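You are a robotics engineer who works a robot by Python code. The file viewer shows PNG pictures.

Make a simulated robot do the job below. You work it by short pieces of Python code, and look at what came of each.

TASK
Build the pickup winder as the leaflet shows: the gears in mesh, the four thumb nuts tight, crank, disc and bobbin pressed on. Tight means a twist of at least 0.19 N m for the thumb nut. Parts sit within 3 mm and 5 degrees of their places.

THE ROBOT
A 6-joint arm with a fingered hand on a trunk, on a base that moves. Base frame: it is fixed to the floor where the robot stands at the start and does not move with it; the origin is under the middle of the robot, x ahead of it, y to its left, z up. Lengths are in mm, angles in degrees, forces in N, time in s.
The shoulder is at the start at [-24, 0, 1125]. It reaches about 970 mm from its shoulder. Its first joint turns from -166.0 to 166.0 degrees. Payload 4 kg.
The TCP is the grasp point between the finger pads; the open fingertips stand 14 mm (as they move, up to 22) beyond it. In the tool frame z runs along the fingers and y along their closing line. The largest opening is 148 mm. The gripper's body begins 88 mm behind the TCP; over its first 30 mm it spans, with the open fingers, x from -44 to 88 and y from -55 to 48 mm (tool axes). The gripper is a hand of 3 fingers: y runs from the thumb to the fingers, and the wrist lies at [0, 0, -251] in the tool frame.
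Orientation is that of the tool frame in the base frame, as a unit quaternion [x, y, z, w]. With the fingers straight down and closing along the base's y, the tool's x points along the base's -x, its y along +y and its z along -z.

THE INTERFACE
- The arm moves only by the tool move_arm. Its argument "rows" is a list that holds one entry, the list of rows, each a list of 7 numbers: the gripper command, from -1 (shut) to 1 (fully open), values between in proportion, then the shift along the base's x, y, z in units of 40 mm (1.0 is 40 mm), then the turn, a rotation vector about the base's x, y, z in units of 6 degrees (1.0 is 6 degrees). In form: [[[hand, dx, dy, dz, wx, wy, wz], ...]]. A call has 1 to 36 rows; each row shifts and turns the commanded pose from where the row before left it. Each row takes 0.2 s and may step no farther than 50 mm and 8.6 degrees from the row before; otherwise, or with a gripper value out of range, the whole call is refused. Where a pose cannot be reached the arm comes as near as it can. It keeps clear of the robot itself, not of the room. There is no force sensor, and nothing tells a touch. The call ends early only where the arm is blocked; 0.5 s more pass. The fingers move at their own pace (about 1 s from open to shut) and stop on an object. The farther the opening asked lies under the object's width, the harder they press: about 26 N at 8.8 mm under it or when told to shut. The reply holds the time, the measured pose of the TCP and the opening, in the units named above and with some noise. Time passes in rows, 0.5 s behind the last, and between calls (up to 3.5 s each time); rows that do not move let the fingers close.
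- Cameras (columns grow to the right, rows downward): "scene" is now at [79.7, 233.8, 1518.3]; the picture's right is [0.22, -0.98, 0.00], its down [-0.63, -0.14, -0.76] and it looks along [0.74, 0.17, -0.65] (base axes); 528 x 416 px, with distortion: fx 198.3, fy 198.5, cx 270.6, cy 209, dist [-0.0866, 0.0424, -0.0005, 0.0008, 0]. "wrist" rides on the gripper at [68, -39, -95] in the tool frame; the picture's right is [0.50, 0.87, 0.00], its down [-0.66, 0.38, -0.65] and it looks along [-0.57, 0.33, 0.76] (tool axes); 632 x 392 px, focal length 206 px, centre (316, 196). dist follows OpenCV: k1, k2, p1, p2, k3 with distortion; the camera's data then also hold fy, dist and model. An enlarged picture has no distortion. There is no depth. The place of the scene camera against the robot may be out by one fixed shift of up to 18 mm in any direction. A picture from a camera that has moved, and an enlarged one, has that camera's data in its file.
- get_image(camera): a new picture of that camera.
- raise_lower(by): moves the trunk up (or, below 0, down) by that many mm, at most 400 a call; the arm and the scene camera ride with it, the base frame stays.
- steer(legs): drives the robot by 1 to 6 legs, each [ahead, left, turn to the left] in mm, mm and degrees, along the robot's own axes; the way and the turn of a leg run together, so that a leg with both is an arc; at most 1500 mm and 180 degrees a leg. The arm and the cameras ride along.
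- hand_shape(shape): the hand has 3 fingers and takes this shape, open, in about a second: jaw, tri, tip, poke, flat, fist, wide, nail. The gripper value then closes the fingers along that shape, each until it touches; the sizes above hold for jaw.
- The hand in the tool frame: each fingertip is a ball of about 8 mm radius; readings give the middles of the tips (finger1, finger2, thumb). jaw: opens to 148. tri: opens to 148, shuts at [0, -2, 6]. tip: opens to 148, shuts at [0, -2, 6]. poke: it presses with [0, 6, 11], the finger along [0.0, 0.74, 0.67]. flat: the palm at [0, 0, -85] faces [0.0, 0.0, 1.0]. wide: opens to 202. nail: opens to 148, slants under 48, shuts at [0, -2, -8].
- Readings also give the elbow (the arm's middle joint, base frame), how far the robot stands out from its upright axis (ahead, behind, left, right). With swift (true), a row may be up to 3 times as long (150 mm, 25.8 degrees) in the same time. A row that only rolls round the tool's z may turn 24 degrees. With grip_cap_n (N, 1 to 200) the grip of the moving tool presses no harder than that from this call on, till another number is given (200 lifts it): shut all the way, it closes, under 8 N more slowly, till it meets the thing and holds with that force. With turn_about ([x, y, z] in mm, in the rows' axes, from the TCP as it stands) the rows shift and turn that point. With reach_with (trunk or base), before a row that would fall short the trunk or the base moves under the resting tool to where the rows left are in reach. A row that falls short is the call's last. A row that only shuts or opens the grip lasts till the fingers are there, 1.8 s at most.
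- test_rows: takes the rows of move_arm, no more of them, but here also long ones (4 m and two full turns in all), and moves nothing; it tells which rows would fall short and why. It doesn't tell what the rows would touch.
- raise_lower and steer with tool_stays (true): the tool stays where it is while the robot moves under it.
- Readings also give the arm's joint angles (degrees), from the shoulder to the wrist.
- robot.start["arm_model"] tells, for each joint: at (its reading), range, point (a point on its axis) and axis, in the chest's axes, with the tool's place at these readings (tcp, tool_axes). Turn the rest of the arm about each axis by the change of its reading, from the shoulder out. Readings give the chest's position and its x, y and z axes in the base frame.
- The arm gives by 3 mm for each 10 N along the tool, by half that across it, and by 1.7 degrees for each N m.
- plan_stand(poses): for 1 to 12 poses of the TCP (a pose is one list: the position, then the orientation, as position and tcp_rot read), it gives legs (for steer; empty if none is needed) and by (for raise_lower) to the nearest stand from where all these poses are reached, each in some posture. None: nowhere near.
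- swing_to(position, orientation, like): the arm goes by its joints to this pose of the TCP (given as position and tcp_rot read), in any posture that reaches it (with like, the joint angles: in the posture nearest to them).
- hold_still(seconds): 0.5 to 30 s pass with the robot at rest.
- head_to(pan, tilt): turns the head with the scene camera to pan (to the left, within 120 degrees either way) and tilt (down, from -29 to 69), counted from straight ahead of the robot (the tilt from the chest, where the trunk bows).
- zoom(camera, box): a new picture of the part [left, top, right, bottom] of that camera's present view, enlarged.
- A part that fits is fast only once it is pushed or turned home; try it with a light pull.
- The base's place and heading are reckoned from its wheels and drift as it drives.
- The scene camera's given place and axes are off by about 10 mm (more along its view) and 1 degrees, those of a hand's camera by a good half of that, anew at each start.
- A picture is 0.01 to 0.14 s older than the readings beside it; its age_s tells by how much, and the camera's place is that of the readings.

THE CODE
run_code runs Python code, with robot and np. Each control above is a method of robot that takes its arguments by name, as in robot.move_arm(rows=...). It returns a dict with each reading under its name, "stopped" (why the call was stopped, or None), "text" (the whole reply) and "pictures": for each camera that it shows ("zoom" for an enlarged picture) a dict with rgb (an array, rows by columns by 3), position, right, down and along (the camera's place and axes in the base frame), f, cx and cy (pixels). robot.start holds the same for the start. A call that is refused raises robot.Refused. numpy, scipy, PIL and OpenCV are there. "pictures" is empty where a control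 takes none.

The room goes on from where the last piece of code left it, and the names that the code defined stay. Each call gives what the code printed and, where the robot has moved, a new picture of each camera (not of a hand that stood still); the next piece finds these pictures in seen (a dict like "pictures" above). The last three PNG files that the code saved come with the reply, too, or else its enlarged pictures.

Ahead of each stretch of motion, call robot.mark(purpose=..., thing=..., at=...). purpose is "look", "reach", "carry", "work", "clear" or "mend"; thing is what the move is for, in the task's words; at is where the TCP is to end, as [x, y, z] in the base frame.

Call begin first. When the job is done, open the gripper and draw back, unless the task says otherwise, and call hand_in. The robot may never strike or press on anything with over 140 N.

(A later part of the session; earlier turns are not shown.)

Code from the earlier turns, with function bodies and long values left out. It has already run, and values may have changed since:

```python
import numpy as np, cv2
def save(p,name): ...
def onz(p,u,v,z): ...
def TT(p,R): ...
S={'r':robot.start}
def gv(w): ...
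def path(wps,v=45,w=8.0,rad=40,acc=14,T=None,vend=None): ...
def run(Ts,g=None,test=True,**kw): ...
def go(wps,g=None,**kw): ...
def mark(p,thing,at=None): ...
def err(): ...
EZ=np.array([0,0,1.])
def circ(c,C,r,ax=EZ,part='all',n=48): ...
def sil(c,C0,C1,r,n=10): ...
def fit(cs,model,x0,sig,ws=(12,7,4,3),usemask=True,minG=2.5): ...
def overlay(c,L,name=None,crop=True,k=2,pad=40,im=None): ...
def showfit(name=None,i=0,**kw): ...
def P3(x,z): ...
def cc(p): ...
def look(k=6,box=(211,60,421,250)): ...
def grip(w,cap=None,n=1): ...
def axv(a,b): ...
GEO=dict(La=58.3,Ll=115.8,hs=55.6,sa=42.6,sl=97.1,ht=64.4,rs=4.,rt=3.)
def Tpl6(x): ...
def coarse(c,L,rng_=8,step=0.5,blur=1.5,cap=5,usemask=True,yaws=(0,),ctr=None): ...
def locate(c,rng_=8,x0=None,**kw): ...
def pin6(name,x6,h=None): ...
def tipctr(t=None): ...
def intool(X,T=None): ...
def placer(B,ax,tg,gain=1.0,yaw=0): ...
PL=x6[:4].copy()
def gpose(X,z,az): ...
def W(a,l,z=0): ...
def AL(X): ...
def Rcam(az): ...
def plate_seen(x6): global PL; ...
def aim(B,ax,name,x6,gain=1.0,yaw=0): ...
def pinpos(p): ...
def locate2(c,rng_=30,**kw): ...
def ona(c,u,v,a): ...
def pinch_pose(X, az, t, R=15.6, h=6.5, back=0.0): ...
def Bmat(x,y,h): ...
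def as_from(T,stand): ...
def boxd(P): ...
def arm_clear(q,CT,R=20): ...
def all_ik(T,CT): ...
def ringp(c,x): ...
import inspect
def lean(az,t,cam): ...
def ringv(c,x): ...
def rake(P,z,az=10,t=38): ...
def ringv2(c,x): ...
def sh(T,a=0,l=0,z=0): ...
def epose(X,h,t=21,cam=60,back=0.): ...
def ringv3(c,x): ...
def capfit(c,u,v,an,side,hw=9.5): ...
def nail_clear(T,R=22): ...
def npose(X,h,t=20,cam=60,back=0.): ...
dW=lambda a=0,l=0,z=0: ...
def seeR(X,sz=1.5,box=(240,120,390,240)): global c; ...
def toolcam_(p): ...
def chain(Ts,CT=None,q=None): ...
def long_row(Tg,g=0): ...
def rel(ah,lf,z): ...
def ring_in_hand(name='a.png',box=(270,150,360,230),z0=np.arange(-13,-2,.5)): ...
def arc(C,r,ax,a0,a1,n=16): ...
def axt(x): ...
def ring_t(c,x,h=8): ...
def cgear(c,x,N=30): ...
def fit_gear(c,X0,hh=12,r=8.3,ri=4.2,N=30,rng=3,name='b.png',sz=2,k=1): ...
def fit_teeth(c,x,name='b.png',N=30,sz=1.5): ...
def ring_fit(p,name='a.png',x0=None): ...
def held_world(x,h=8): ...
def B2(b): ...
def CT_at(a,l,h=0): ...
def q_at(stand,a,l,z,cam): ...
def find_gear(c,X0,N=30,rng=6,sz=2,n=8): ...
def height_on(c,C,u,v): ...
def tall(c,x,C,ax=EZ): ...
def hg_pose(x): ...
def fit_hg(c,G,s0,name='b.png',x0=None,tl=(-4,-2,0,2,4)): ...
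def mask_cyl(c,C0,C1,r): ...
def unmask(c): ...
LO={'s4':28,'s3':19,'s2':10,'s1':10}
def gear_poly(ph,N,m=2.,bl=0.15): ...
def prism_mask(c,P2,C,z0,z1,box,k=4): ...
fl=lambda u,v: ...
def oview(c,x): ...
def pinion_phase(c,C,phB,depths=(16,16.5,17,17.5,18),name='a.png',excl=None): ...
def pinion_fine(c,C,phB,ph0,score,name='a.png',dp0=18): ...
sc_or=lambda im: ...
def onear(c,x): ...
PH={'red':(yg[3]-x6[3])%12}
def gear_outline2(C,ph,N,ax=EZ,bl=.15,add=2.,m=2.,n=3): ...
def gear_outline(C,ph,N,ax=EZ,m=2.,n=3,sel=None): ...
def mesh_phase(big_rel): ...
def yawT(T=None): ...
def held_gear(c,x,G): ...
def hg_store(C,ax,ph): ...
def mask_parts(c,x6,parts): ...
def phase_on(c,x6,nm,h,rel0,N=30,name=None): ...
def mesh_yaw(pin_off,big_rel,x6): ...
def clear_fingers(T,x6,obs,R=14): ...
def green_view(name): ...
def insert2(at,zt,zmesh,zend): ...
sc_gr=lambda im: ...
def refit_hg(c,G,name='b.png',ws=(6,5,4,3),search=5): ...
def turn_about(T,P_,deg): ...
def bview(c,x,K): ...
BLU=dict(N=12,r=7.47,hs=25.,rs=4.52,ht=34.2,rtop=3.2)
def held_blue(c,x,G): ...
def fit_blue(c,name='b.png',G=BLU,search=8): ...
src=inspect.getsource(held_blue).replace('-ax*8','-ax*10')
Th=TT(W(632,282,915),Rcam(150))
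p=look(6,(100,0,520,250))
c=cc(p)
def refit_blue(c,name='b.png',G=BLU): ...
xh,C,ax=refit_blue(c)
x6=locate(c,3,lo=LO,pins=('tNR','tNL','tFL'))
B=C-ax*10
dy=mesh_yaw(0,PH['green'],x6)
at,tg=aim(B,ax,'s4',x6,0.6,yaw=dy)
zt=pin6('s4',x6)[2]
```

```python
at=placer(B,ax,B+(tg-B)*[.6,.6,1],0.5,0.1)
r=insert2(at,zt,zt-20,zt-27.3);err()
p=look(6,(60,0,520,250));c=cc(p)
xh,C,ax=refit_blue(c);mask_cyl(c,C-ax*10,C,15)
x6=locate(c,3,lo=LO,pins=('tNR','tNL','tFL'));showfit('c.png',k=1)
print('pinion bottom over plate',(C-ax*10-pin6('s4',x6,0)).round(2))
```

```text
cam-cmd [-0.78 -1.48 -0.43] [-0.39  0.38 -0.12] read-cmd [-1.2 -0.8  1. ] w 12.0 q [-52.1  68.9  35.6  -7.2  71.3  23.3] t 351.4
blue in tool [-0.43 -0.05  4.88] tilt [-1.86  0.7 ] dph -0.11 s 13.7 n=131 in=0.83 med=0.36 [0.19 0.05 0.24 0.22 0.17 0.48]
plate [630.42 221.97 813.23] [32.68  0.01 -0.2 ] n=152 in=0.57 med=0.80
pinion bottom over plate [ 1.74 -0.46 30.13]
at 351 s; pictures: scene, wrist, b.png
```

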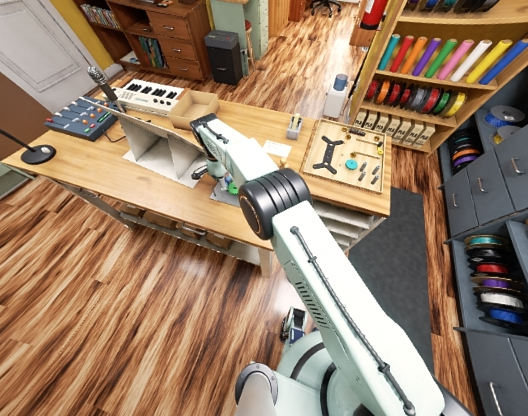

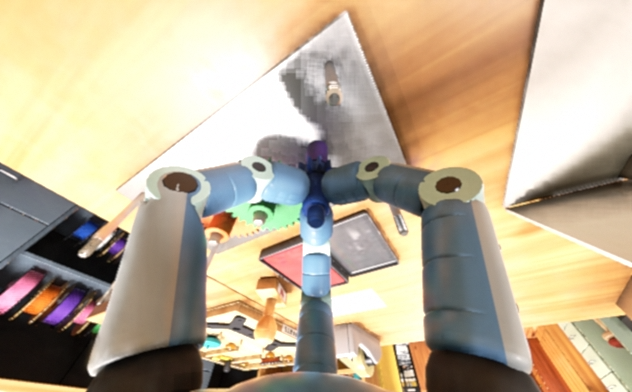

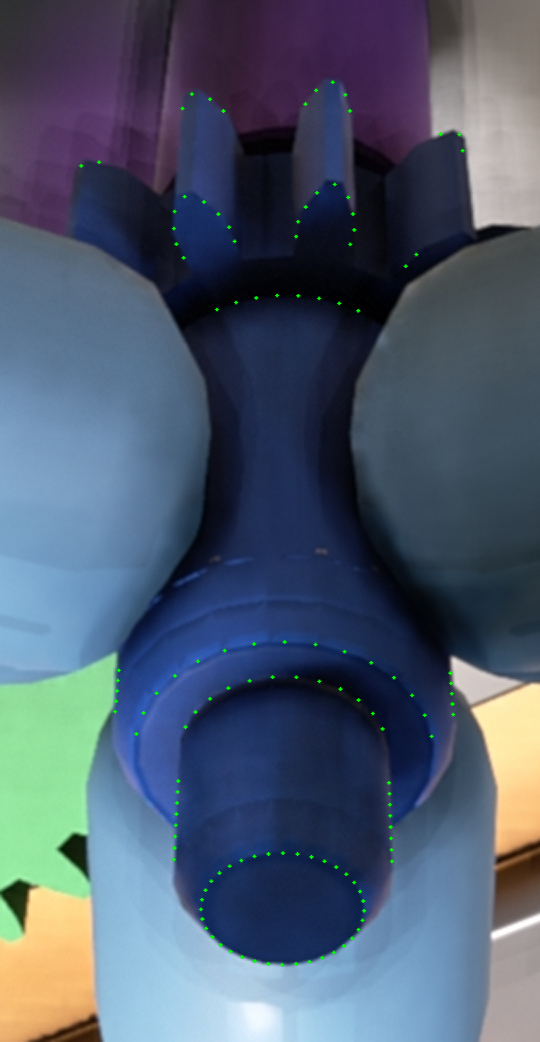

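```python
Tq=S['cmd'].copy();mark('clear','blue pinion',sh(Tq,0,0,65)[:3,3]);phb=(S['hg'][2]+yawT(Tq)-x6[3])%30
r=run([Tq,Tq],[gv(17),gv(28)])
r=go([TT(P3(Tq[:3,3],925),Rcam(150))],v=25)
p=look(6,(100,0,480,230));c=cc(p)
x6=locate(c,4,lo=LO,pins=('tNR','tNL','tFL'));plate_seen(x6)
F0=pin6('s4',x6,0);d=c['position']-F0;d[2]=0;d/=np.linalg.norm(d);P_,_=gear_outline(F0,phb+x6[3],12);K_=(P_-F0)@d>-3
y=fit(c,lambda c,x:bview(c,np.r_[F0+x[:3],x[3],7.42,24.7,4.5,33.8],K_),[0,0,38,phb+x6[3]],[.3,.3,2,3],ws=(6,5,4,3),minG=1);print('blue face over plate',y.round(2),S['q'])
overlay(c,bview(c,np.r_[F0+y[:3],y[3],7.42,24.7,4.5,33.8],K_),'a.png',k=3,pad=130)
```

```text
plate [630.55 220.89 814.29] [32.47  0.06 -0.09] n=177 in=0.71 med=0.51
blue face over plate [ 0.57 -0.21 36.25 55.94] n=190 in=0.83 med=0.46
at 354 s; pictures: scene, wrist, a.png
```

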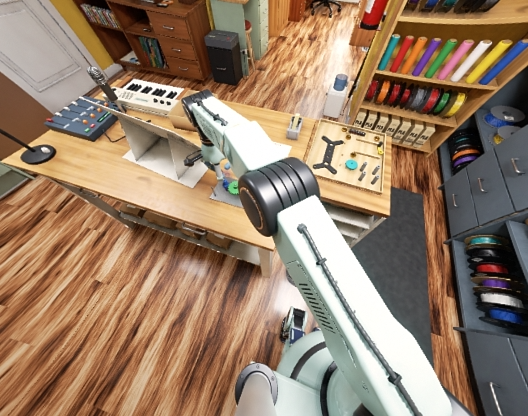

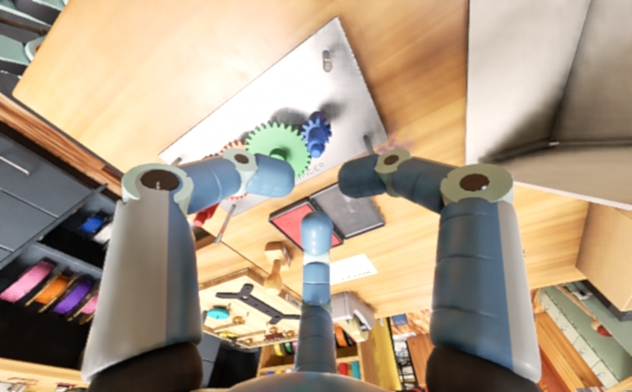

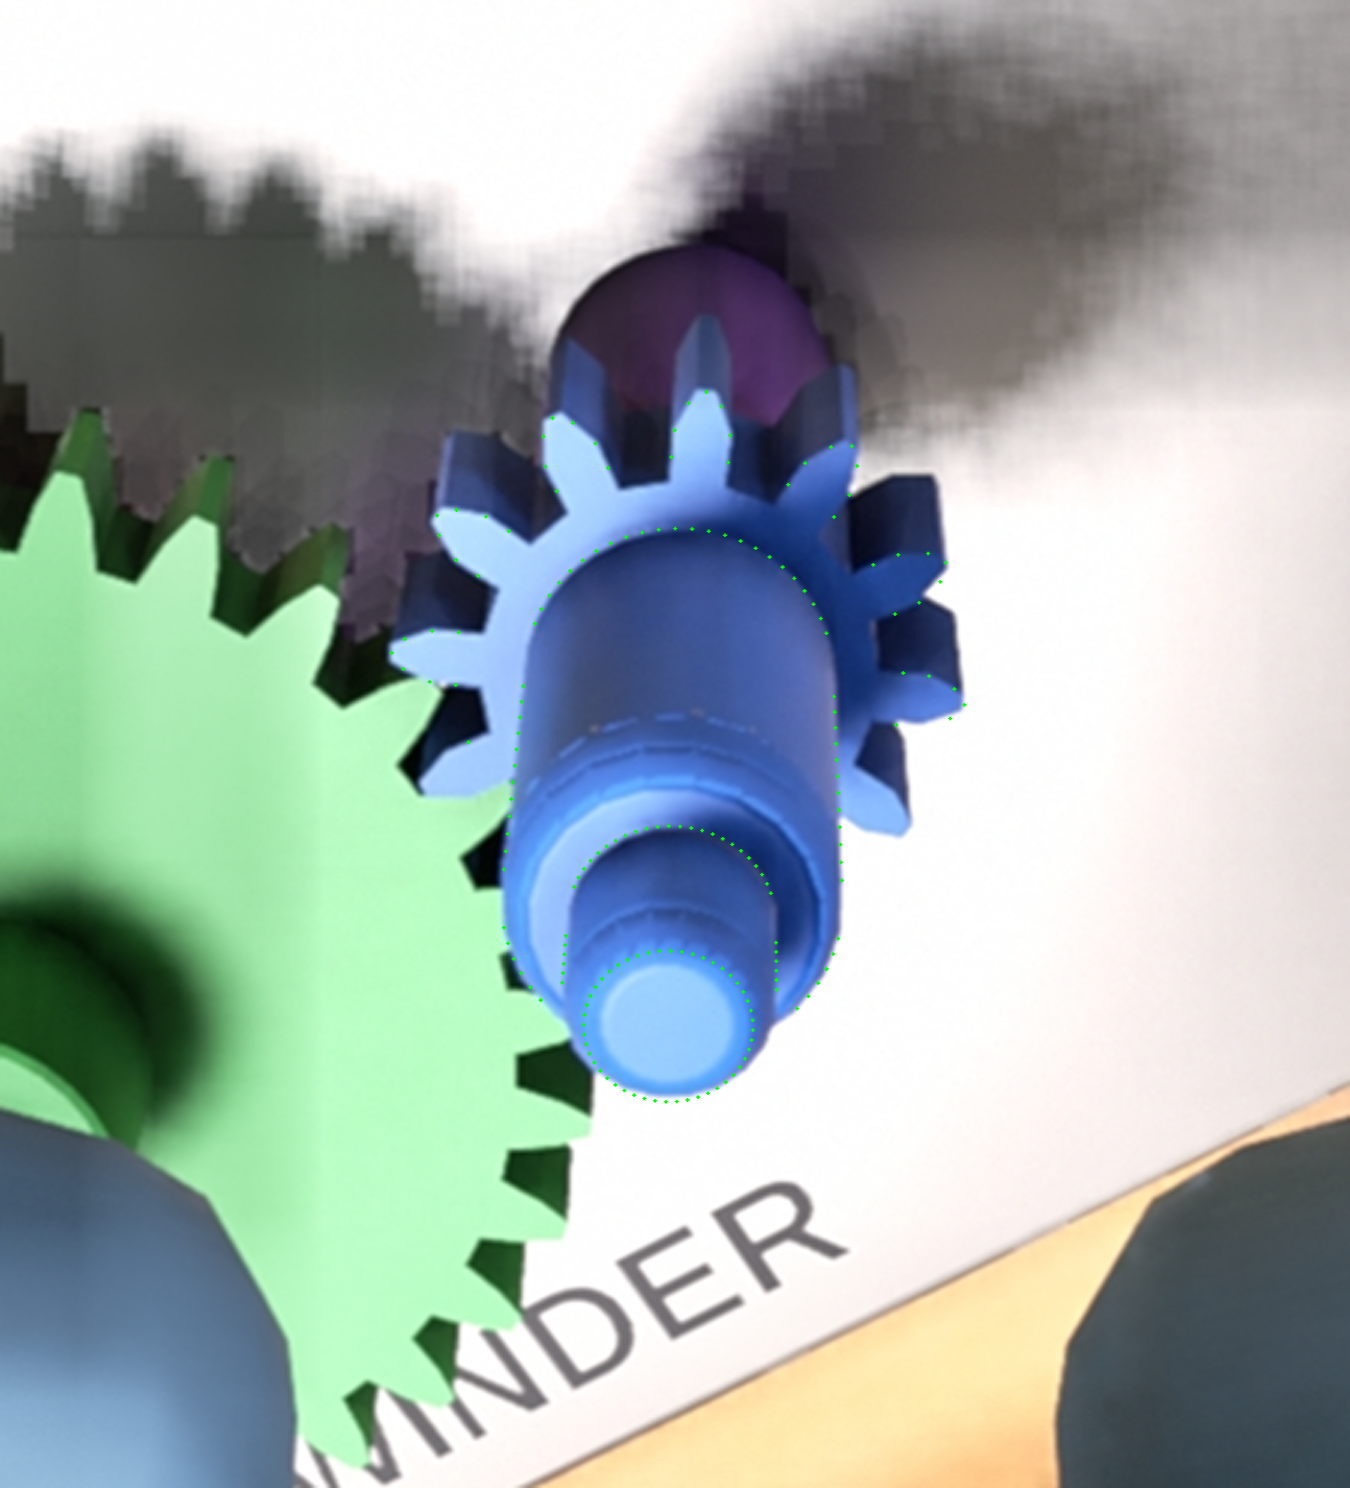

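```python
mark('reach','grey post',W(868,-232,840))
Tq=TT(W(866,-232,893),Rcam(138))
r=go([TT(W(720,110,925),Rcam(146)),Tq],g=gv(30),v=45,rad=120)
p=look(6,(200,50,440,250));c=cc(p);save(p,'a.png')
```

```text
at 358 s; pictures: scene, wrist, a.png
```

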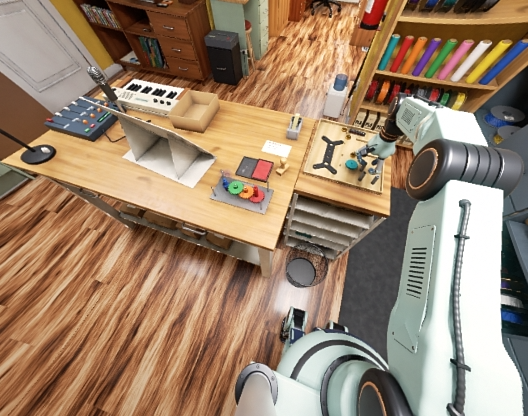

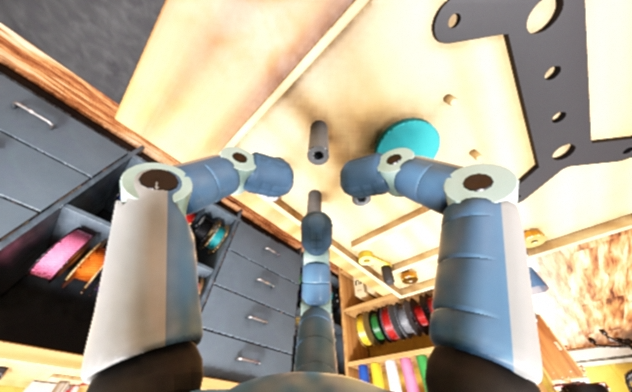

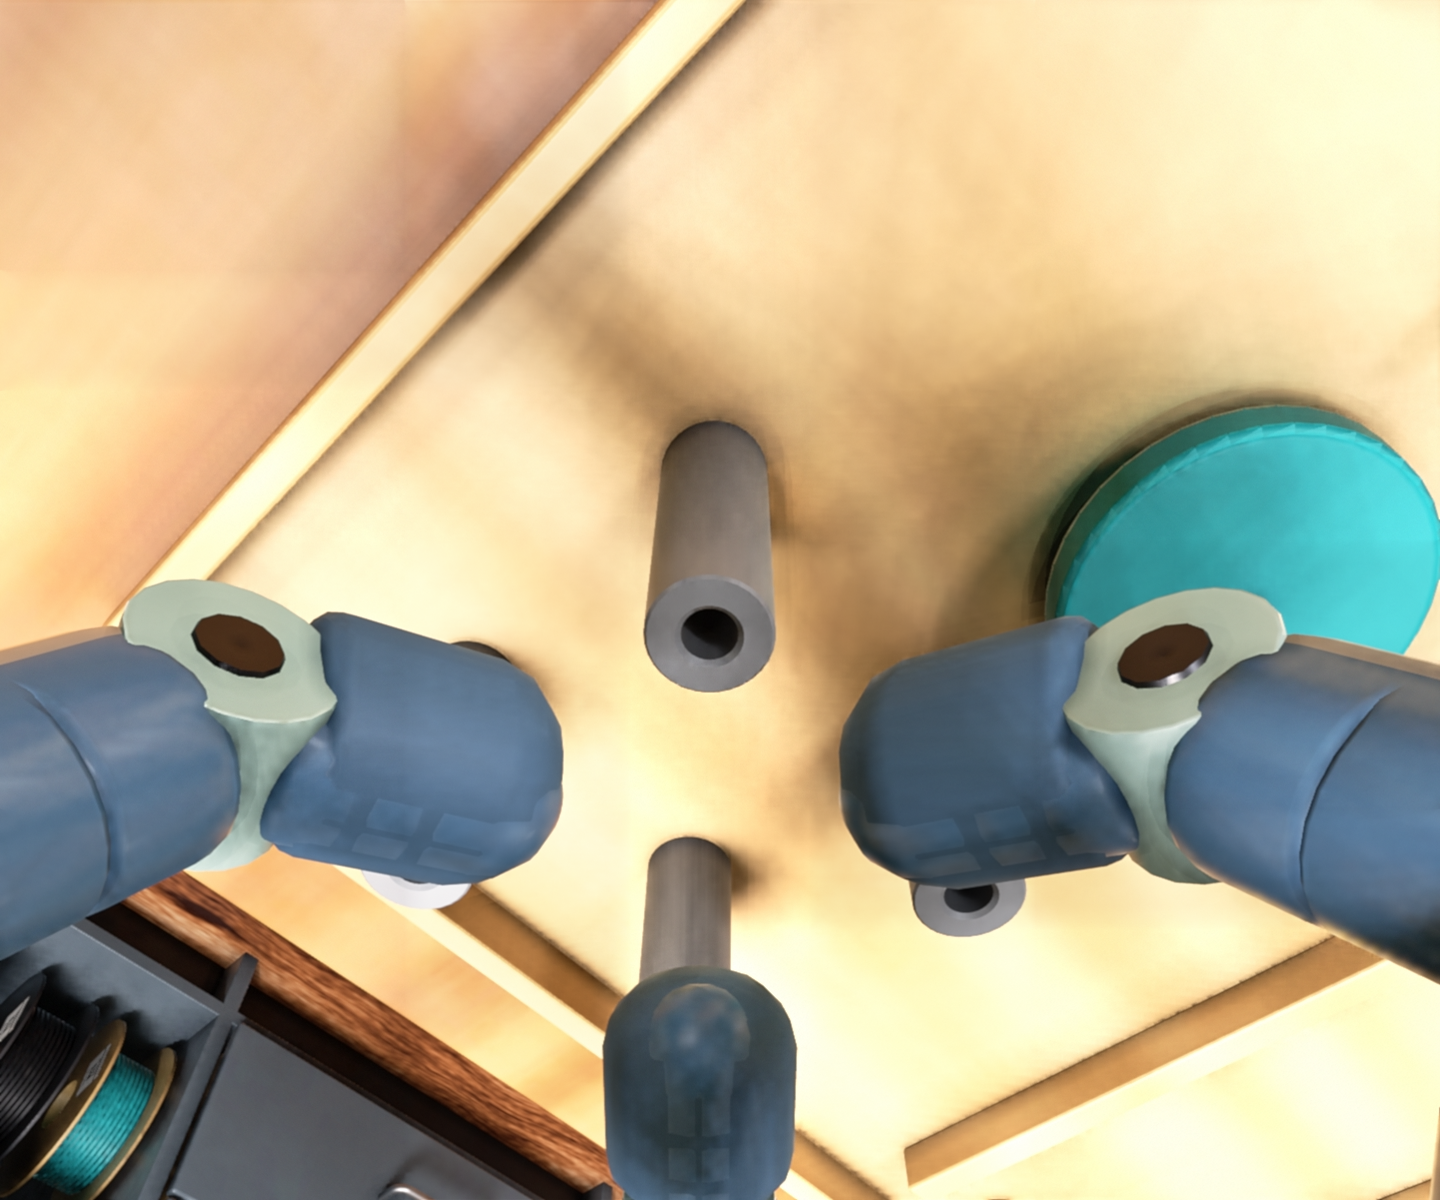

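```python
def post_m(c,B_,ax,h=50,r=8,ri=3.25):
    T_=B_+ax*h;return [circ(c,B_+ax*.3,r,ax,(-65,65)),sil(c,B_+ax*2,T_-ax*2,r,16),circ(c,T_-ax*.2,r-.1,ax,(95,265)),circ(c,T_-ax*.7,ri,ax,(110,250),24),circ(c,T_,ri+.7,ax,(-60,60),24)]
X0=onz(c,710,634,857.5)-EZ*50
s,d,_=coarse(c,post_m(c,X0,EZ),3,.25,blur=1.2)
xp=fit(c,lambda c,x:post_m(c,np.array(x[:3]),EZ,*x[3:]),[*(X0+d),50,8,3.25],[3,3,.3,2,.4,.3],ws=(6,4,3),minG=1);print(AL(xp[:3]),xp[3:].round(2),S['q'],S['sd'].round(2));showfit('a.png',k=2)
print('others',AL(onz(c,968,893,857.5)).round(0),AL(onz(c,415,862,857.5)).round(0),AL(onz(c,690,876,807.5)).round(0))
```

```text
[ 866.36  -230.945  807.497] [49.46  7.96  3.35] n=104 in=0.75 med=0.73 [0.15 0.05 0.3  0.22 0.05 0.07]
others [ 921. -231.  858.] [ 865. -285.  858.] [ 923. -288.  808.]
at 358 s; pictures: a.png
```

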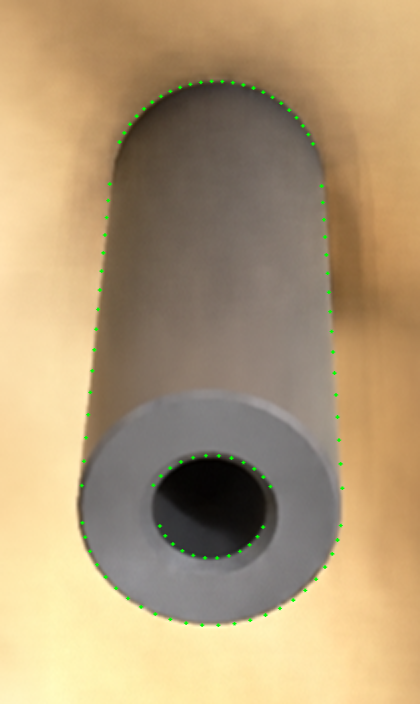

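```python
def held_post(c,x):
    B_,ax=hg_pose(x);T_=B_+ax*49.8
    return [circ(c,B_+ax*.3,8,ax,(-70,70)),sil(c,B_+ax*1.5,B_+ax*14,8,10),circ(c,T_-ax*.2,7.9,ax,(110,250),40),circ(c,T_-ax*.4,8,ax,(-50,50),24),circ(c,T_-ax*.7,3.33,ax,(110,250),24),circ(c,T_,4.0,ax,(-60,60),24)]
def fit_post(c,name='b.png',s0=None):
    o=(S['cmd']@np.r_[tipctr()[0],1])[:3];S['ztips']=o[2];res=[];s0=S.get('ps',40) if s0 is None else s0
    for s_ in np.arange(s0-2.5,s0+2.6,.5):
        x=np.r_[o[:2],s_,0,0];sc,dd,_=coarse(c,held_post(c,x)[2:],1.2,.2,usemask=False,blur=1);res.append((sc-.03*np.linalg.norm(dd),s_,dd))
    res.sort(key=lambda t:-t[0]);_,s_,dt=res[0];x=np.r_[o[:2]+dt[:2],s_,0,0]
    sc,db,_=coarse(c,held_post(c,x)[:2],4,.2,usemask=False,blur=1);x[3:5]=-np.degrees(db[:2]/50);x[:2]+=db[:2]*(50-s_)/50
    x=fit(c,held_post,x,[.4,.4,1.5,3,3],ws=(5,4,3),usemask=False,minG=0.7);B_,ax=hg_pose(x);S['ps']=x[2]
    print('post bottom in tool',intool(B_).round(2),'tilt',x[3:5].round(2),'s',x[2].round(1),S['q'],S['sd'].round(2),'tips',tipctr()[0].round(1));showfit(name,k=2);return B_,ax
def see_post(c,X0,rng=4,name='a.png'):
    s,d,_=coarse(c,post_m(c,X0,EZ,50,8,3.33),rng,.3,blur=1.2)
    x=fit(c,lambda c,x:post_m(c,np.array(x[:3]),axv(x[3],x[4]),49.8,8,3.33),[*(X0+d),0,0],[3,3,1,.4,.4],ws=(6,4,3),minG=1);print('post',AL(x[:3]).round(1),x[3:].round(2),S['q'])
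    if name:showfit(name,k=1)
    return x[:3]+axv(x[3],x[4])*40
def pick_post(G_,cam):
    Tg=gpose(G_,G_[2]-8.3,cam);mark('reach','grey post',Tg[:3,3])
    r=go([sh(Tg,0,0,24),Tg],g=gv(28),v=20,rad=12)
    c=cc(look(6,(250,80,380,240)));G2=see_post(c,G_-EZ*40,3,None);o=intool(G2);print('off',o.round(1))
    assert np.linalg.norm(o-[0,0,-8.3])<2.6
    r=grip(None,6);S['ps']=40.
    mark('carry','grey post')
G_=see_post(c,xp[:3]);pick_post(G_,138)
r=go([sh(S['cmd'],0,0,60)],v=18,acc=5)
c=cc(look(6,(250,80,380,240)));B,ax=fit_post(c)
```

```text
post [ 866.7 -231.   806.8] [-0.12 -0.36] n=104 in=0.92 med=0.22
post [ 867.6 -230.5  807. ] [-0.19 -0.44] n=76 in=0.88 med=0.22
off [ 0.5  1.7 -8.5]
w 12.5 [[10.8, 6.8, -9.0], [-12.0, 6.3, -9.4], [0.3, -14.0, -8.0]] t 360.0
post bottom in tool [ 0.19  0.71 29.62] tilt [-0.67 -1.73] s 38.4 n=100 in=0.83 med=0.37 [0.13 0.04 0.14 0.1  0.07] tips [-0.4 -0.6 -8.8]
at 362 s; pictures: scene, wrist, a.png, b.png
```

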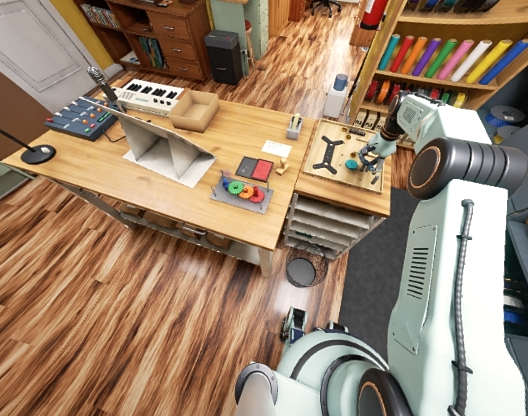

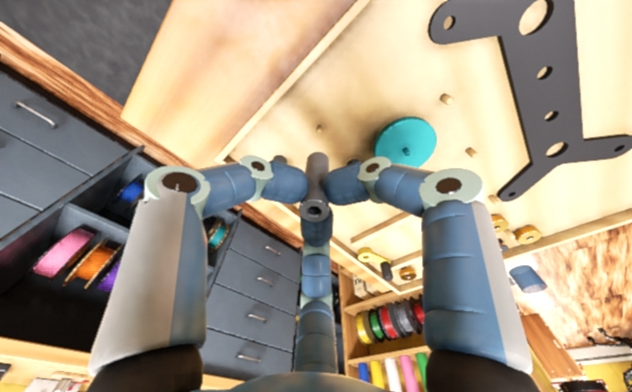

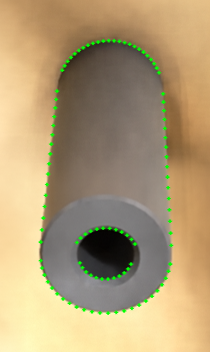

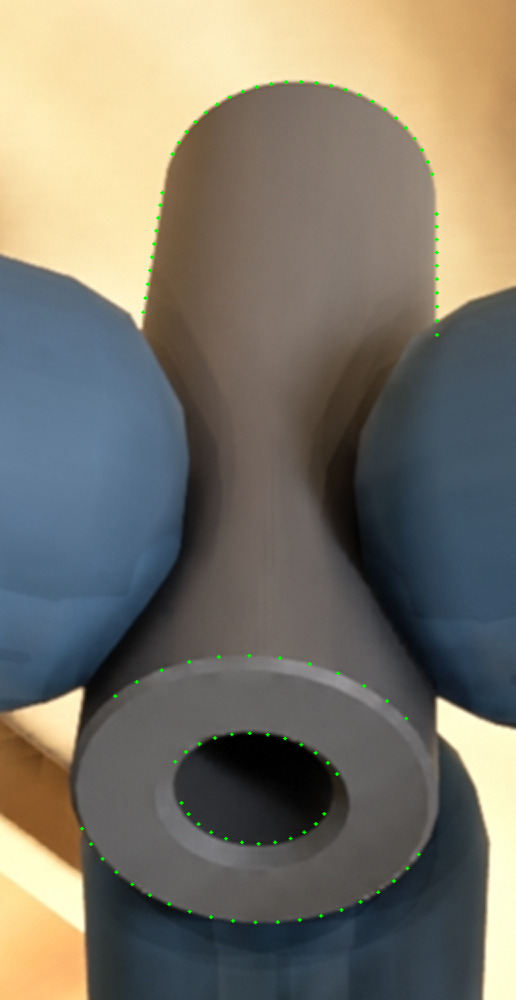

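```python
PARTS=[('s1',8,16,33),('s2',18,26,33),('s3',28,36,33),('s1',16,83,9),('s2',26,56,9),('s3',36,56,9),('s4',0,72,14)]
POSTS=[]
def plate_here(c,rng=5,wide=False,held=None,name='c.png'):
    x0=np.r_[PL,0,0];unmask(c)
    if held is not None: mask_cyl(c,*held)
    pins=('tNR','tNL','tFR','tFL');lo={k:52 for k in POSTS}
    if not wide: mask_parts(c,x0,PARTS+[(k,0,50,9) for k in POSTS])
    x=(locate2(c,rng,pins=pins,lo=lo) if wide else locate(c,rng,pins=pins,lo=lo))
    if wide: mask_parts(c,x,PARTS+[(k,0,50,9) for k in POSTS]);x=locate(c,2,x,pins=pins,lo=lo)
    if name:showfit(name,k=1)
    return x
def stud_local(c,x6,nm,lo=0):
    F0=pin6(nm,x6,0);ax=Tpl6(x6)[:3,2]
    m_=lambda c,x:[sil(c,F0+x+ax*(lo+3),F0+x+ax*62,GEO['rt'],24),circ(c,F0+x+ax*65,1.9,ax,n=24)]+([circ(c,F0+x,GEO['rt'],ax,(-70,70),20)] if lo==0 else [])
    x=fit(c,m_,[0,0,0],[.6,.6,.25],ws=(5,4,3),minG=1.2);print('stud offset',x.round(2),S['q'],S['sd'].round(2));return x
Th=TT(W(590,316,935),Rcam(198));mark('carry','grey post',W(588,318,845))
r=go([sh(S['cmd'],-22,40,34),Th],v=34,acc=8,rad=60);err()
c=cc(look(6,(120,0,520,250)));B,ax=fit_post(c)
x6=plate_here(c,held=(B,B+ax*50,8.6));dx=stud_local(c,x6,'tNL')
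```

```text
cam-cmd [-1.51 -0.54 -0.4 ] [-0.2  -0.01  0.11] read-cmd [-0.9 -1.2 -1.1] w 12.3 q [-56.8  63.6  34.9  -6.8  77.3 -21.5] t 366.4
post bottom in tool [-1.16  0.69 29.79] tilt [-0.33 -2.32] s 38.0 n=100 in=0.79 med=0.29 [0.09 0.11 0.16 0.07 0.1 ] tips [-0.7 -2.  -8.2]
plate [630.89 221.45 815.06] [32.2   0.04 -0.27] n=147 in=0.97 med=0.25
stud offset [ 0.01  0.08 -0.11] n=82 in=0.85 med=0.41 [0.09 0.11 0.24]
at 366 s; pictures: scene, wrist, b.png, c.png
```

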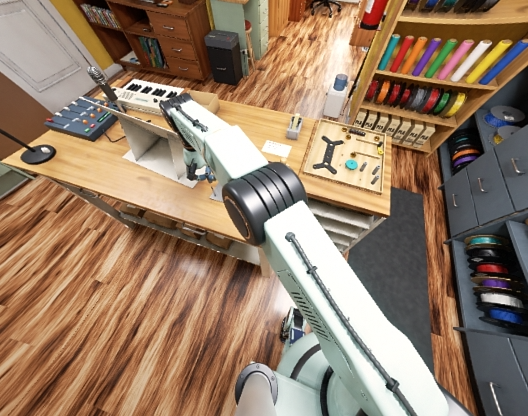

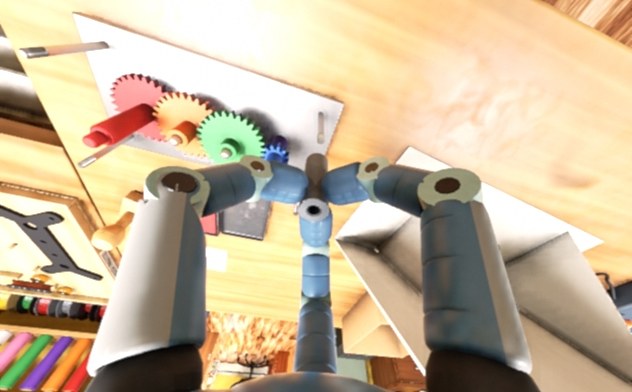

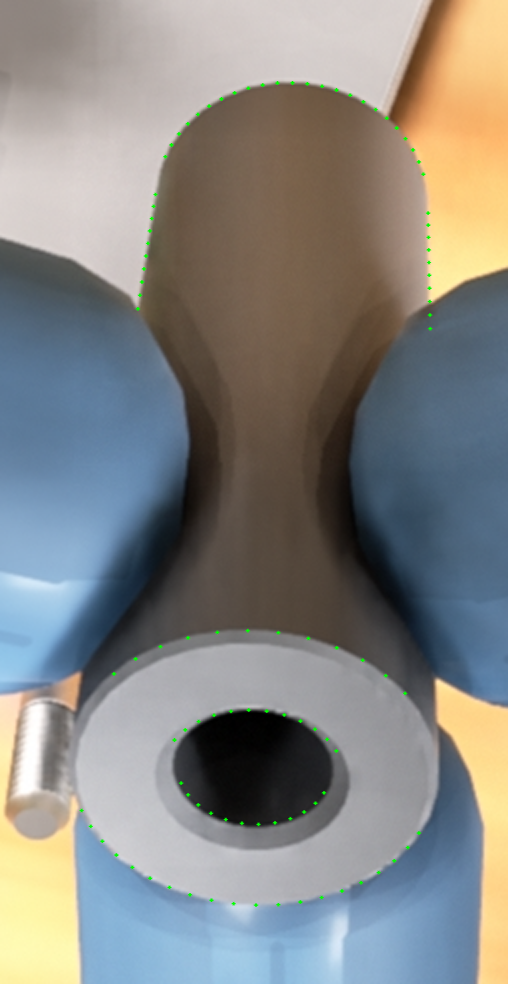

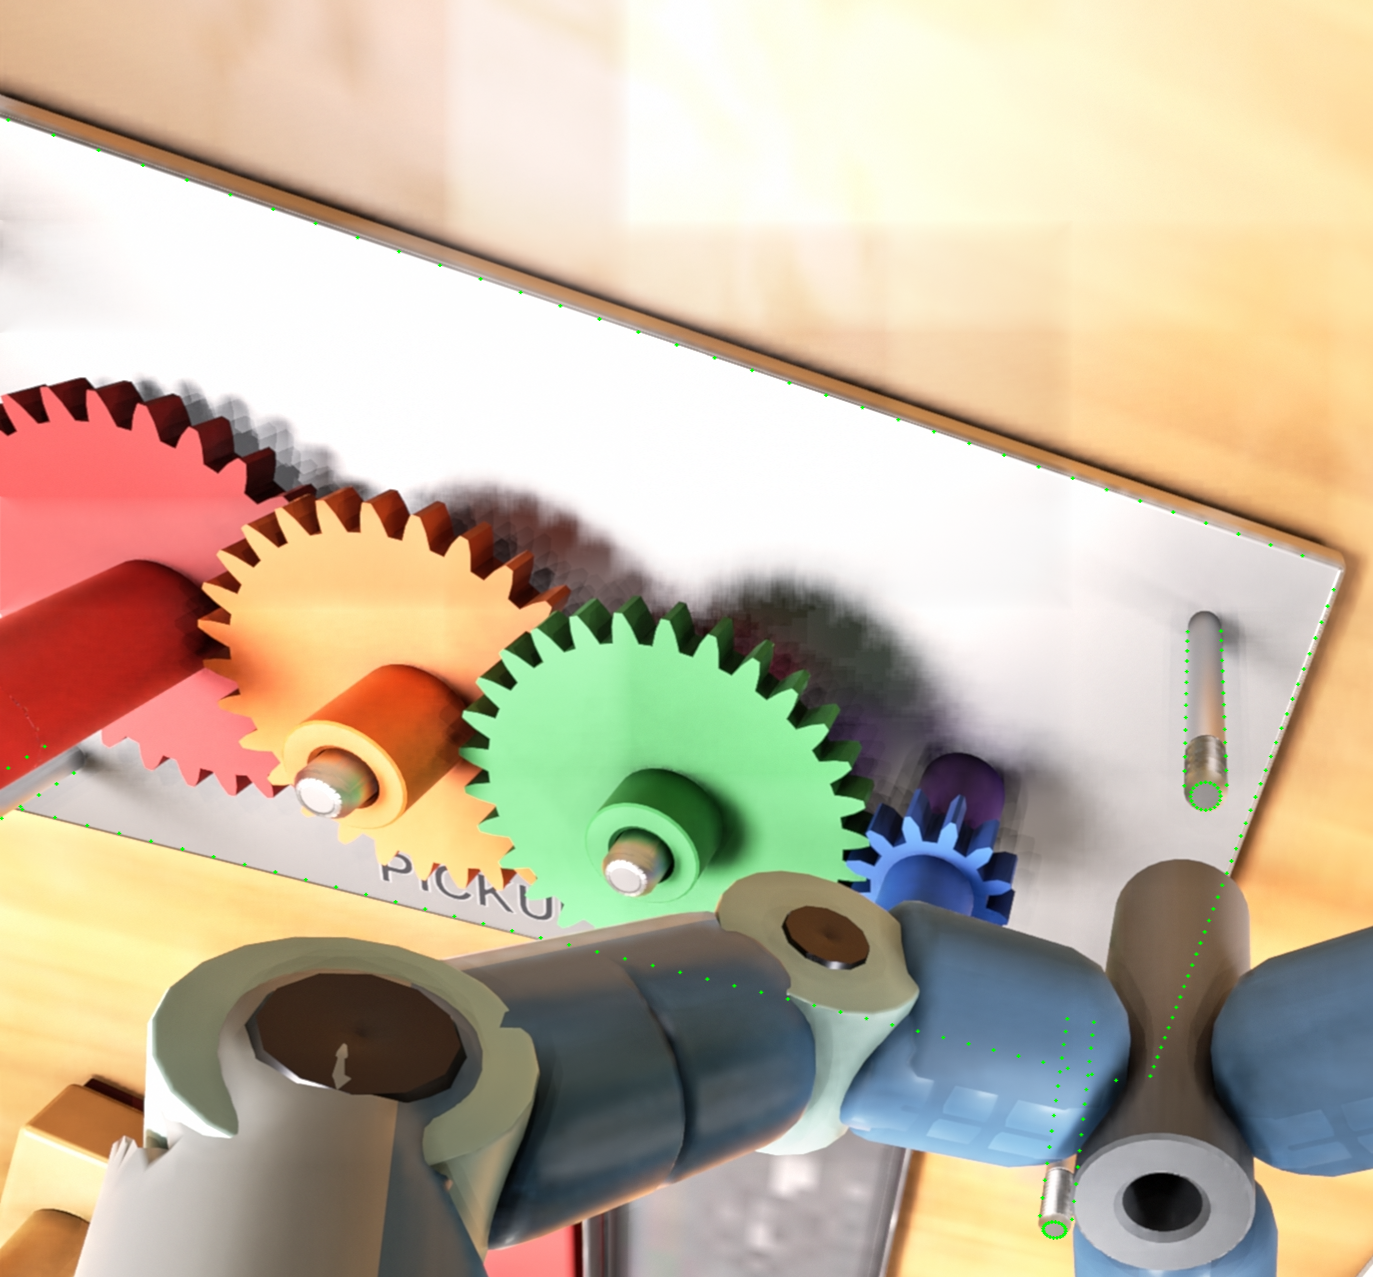

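```python
def seat_post(nm,B,ax,x6):
    plate_seen(x6)
    at,tg=aim(B,ax,nm,x6,1.0);zt=pin6(nm,x6)[2]
    r=go([at(zt+6)],v=15,acc=5)
    c=cc(look(6,(120,0,520,250)));B,ax=fit_post(c);x6=plate_here(c,3,held=(B,B+ax*50,8.6),name=None)
    at,tg=aim(B,ax,nm,x6,0.8);zt=pin6(nm,x6)[2];print('off',(tg-B).round(2))
    assert np.linalg.norm((tg-B)[:2])<2.5
    Ts=path([at(zt+1.5)],v=4,vend=9);Ts+=path([at(zt-8)],v=4,T=Ts[-1],vend=9);Ts+=path([at(zt-63.5)],v=14,acc=6,T=Ts[-1]);r=run(Ts);err()
    c=cc(look(6,(120,0,520,260)));B,ax=fit_post(c);x6=plate_here(c,3,held=(B,B+ax*50,8.6))
    o=B-pin6(nm,x6,0);print('post bottom over plate',o.round(2));return o,x6
o,x6=seat_post('tNL',B,ax,x6)
```

```text
post bottom in tool [-1.99 -0.03 29.84] tilt [-1.52 -0.07] s 38.1 n=100 in=0.77 med=0.32 [0.09 0.09 0.16 0.08 0.08] tips [-0.7 -2.  -8.2]
plate [630.34 220.6  814.66] [32.2  -0.02 -0.05] n=119 in=0.97 med=0.25
off [-0.93 -0.14 -6.29]
cam-cmd [-0.44 -0.94 -2.41] [-0.33 -0.37 -0.03] read-cmd [-1.3 -0.5  0.1] w 12.4 q [-56.1  74.6  27.   -6.   76.6 -22. ] t 370.1
post bottom in tool [-1.53  0.38 29.53] tilt [ 0.73 -0.61] s 38.0 n=100 in=0.87 med=0.25 [0.09 0.09 0.16 0.09 0.08] tips [-0.5 -1.9 -8.4]
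plate [629.87 220.98 813.68] [32.04  0.01  0.01] n=40 in=0.97 med=0.30
post bottom over plate [-0.21 -0.09  2.81]
at 370 s; pictures: scene, wrist, b.png, c.png
```

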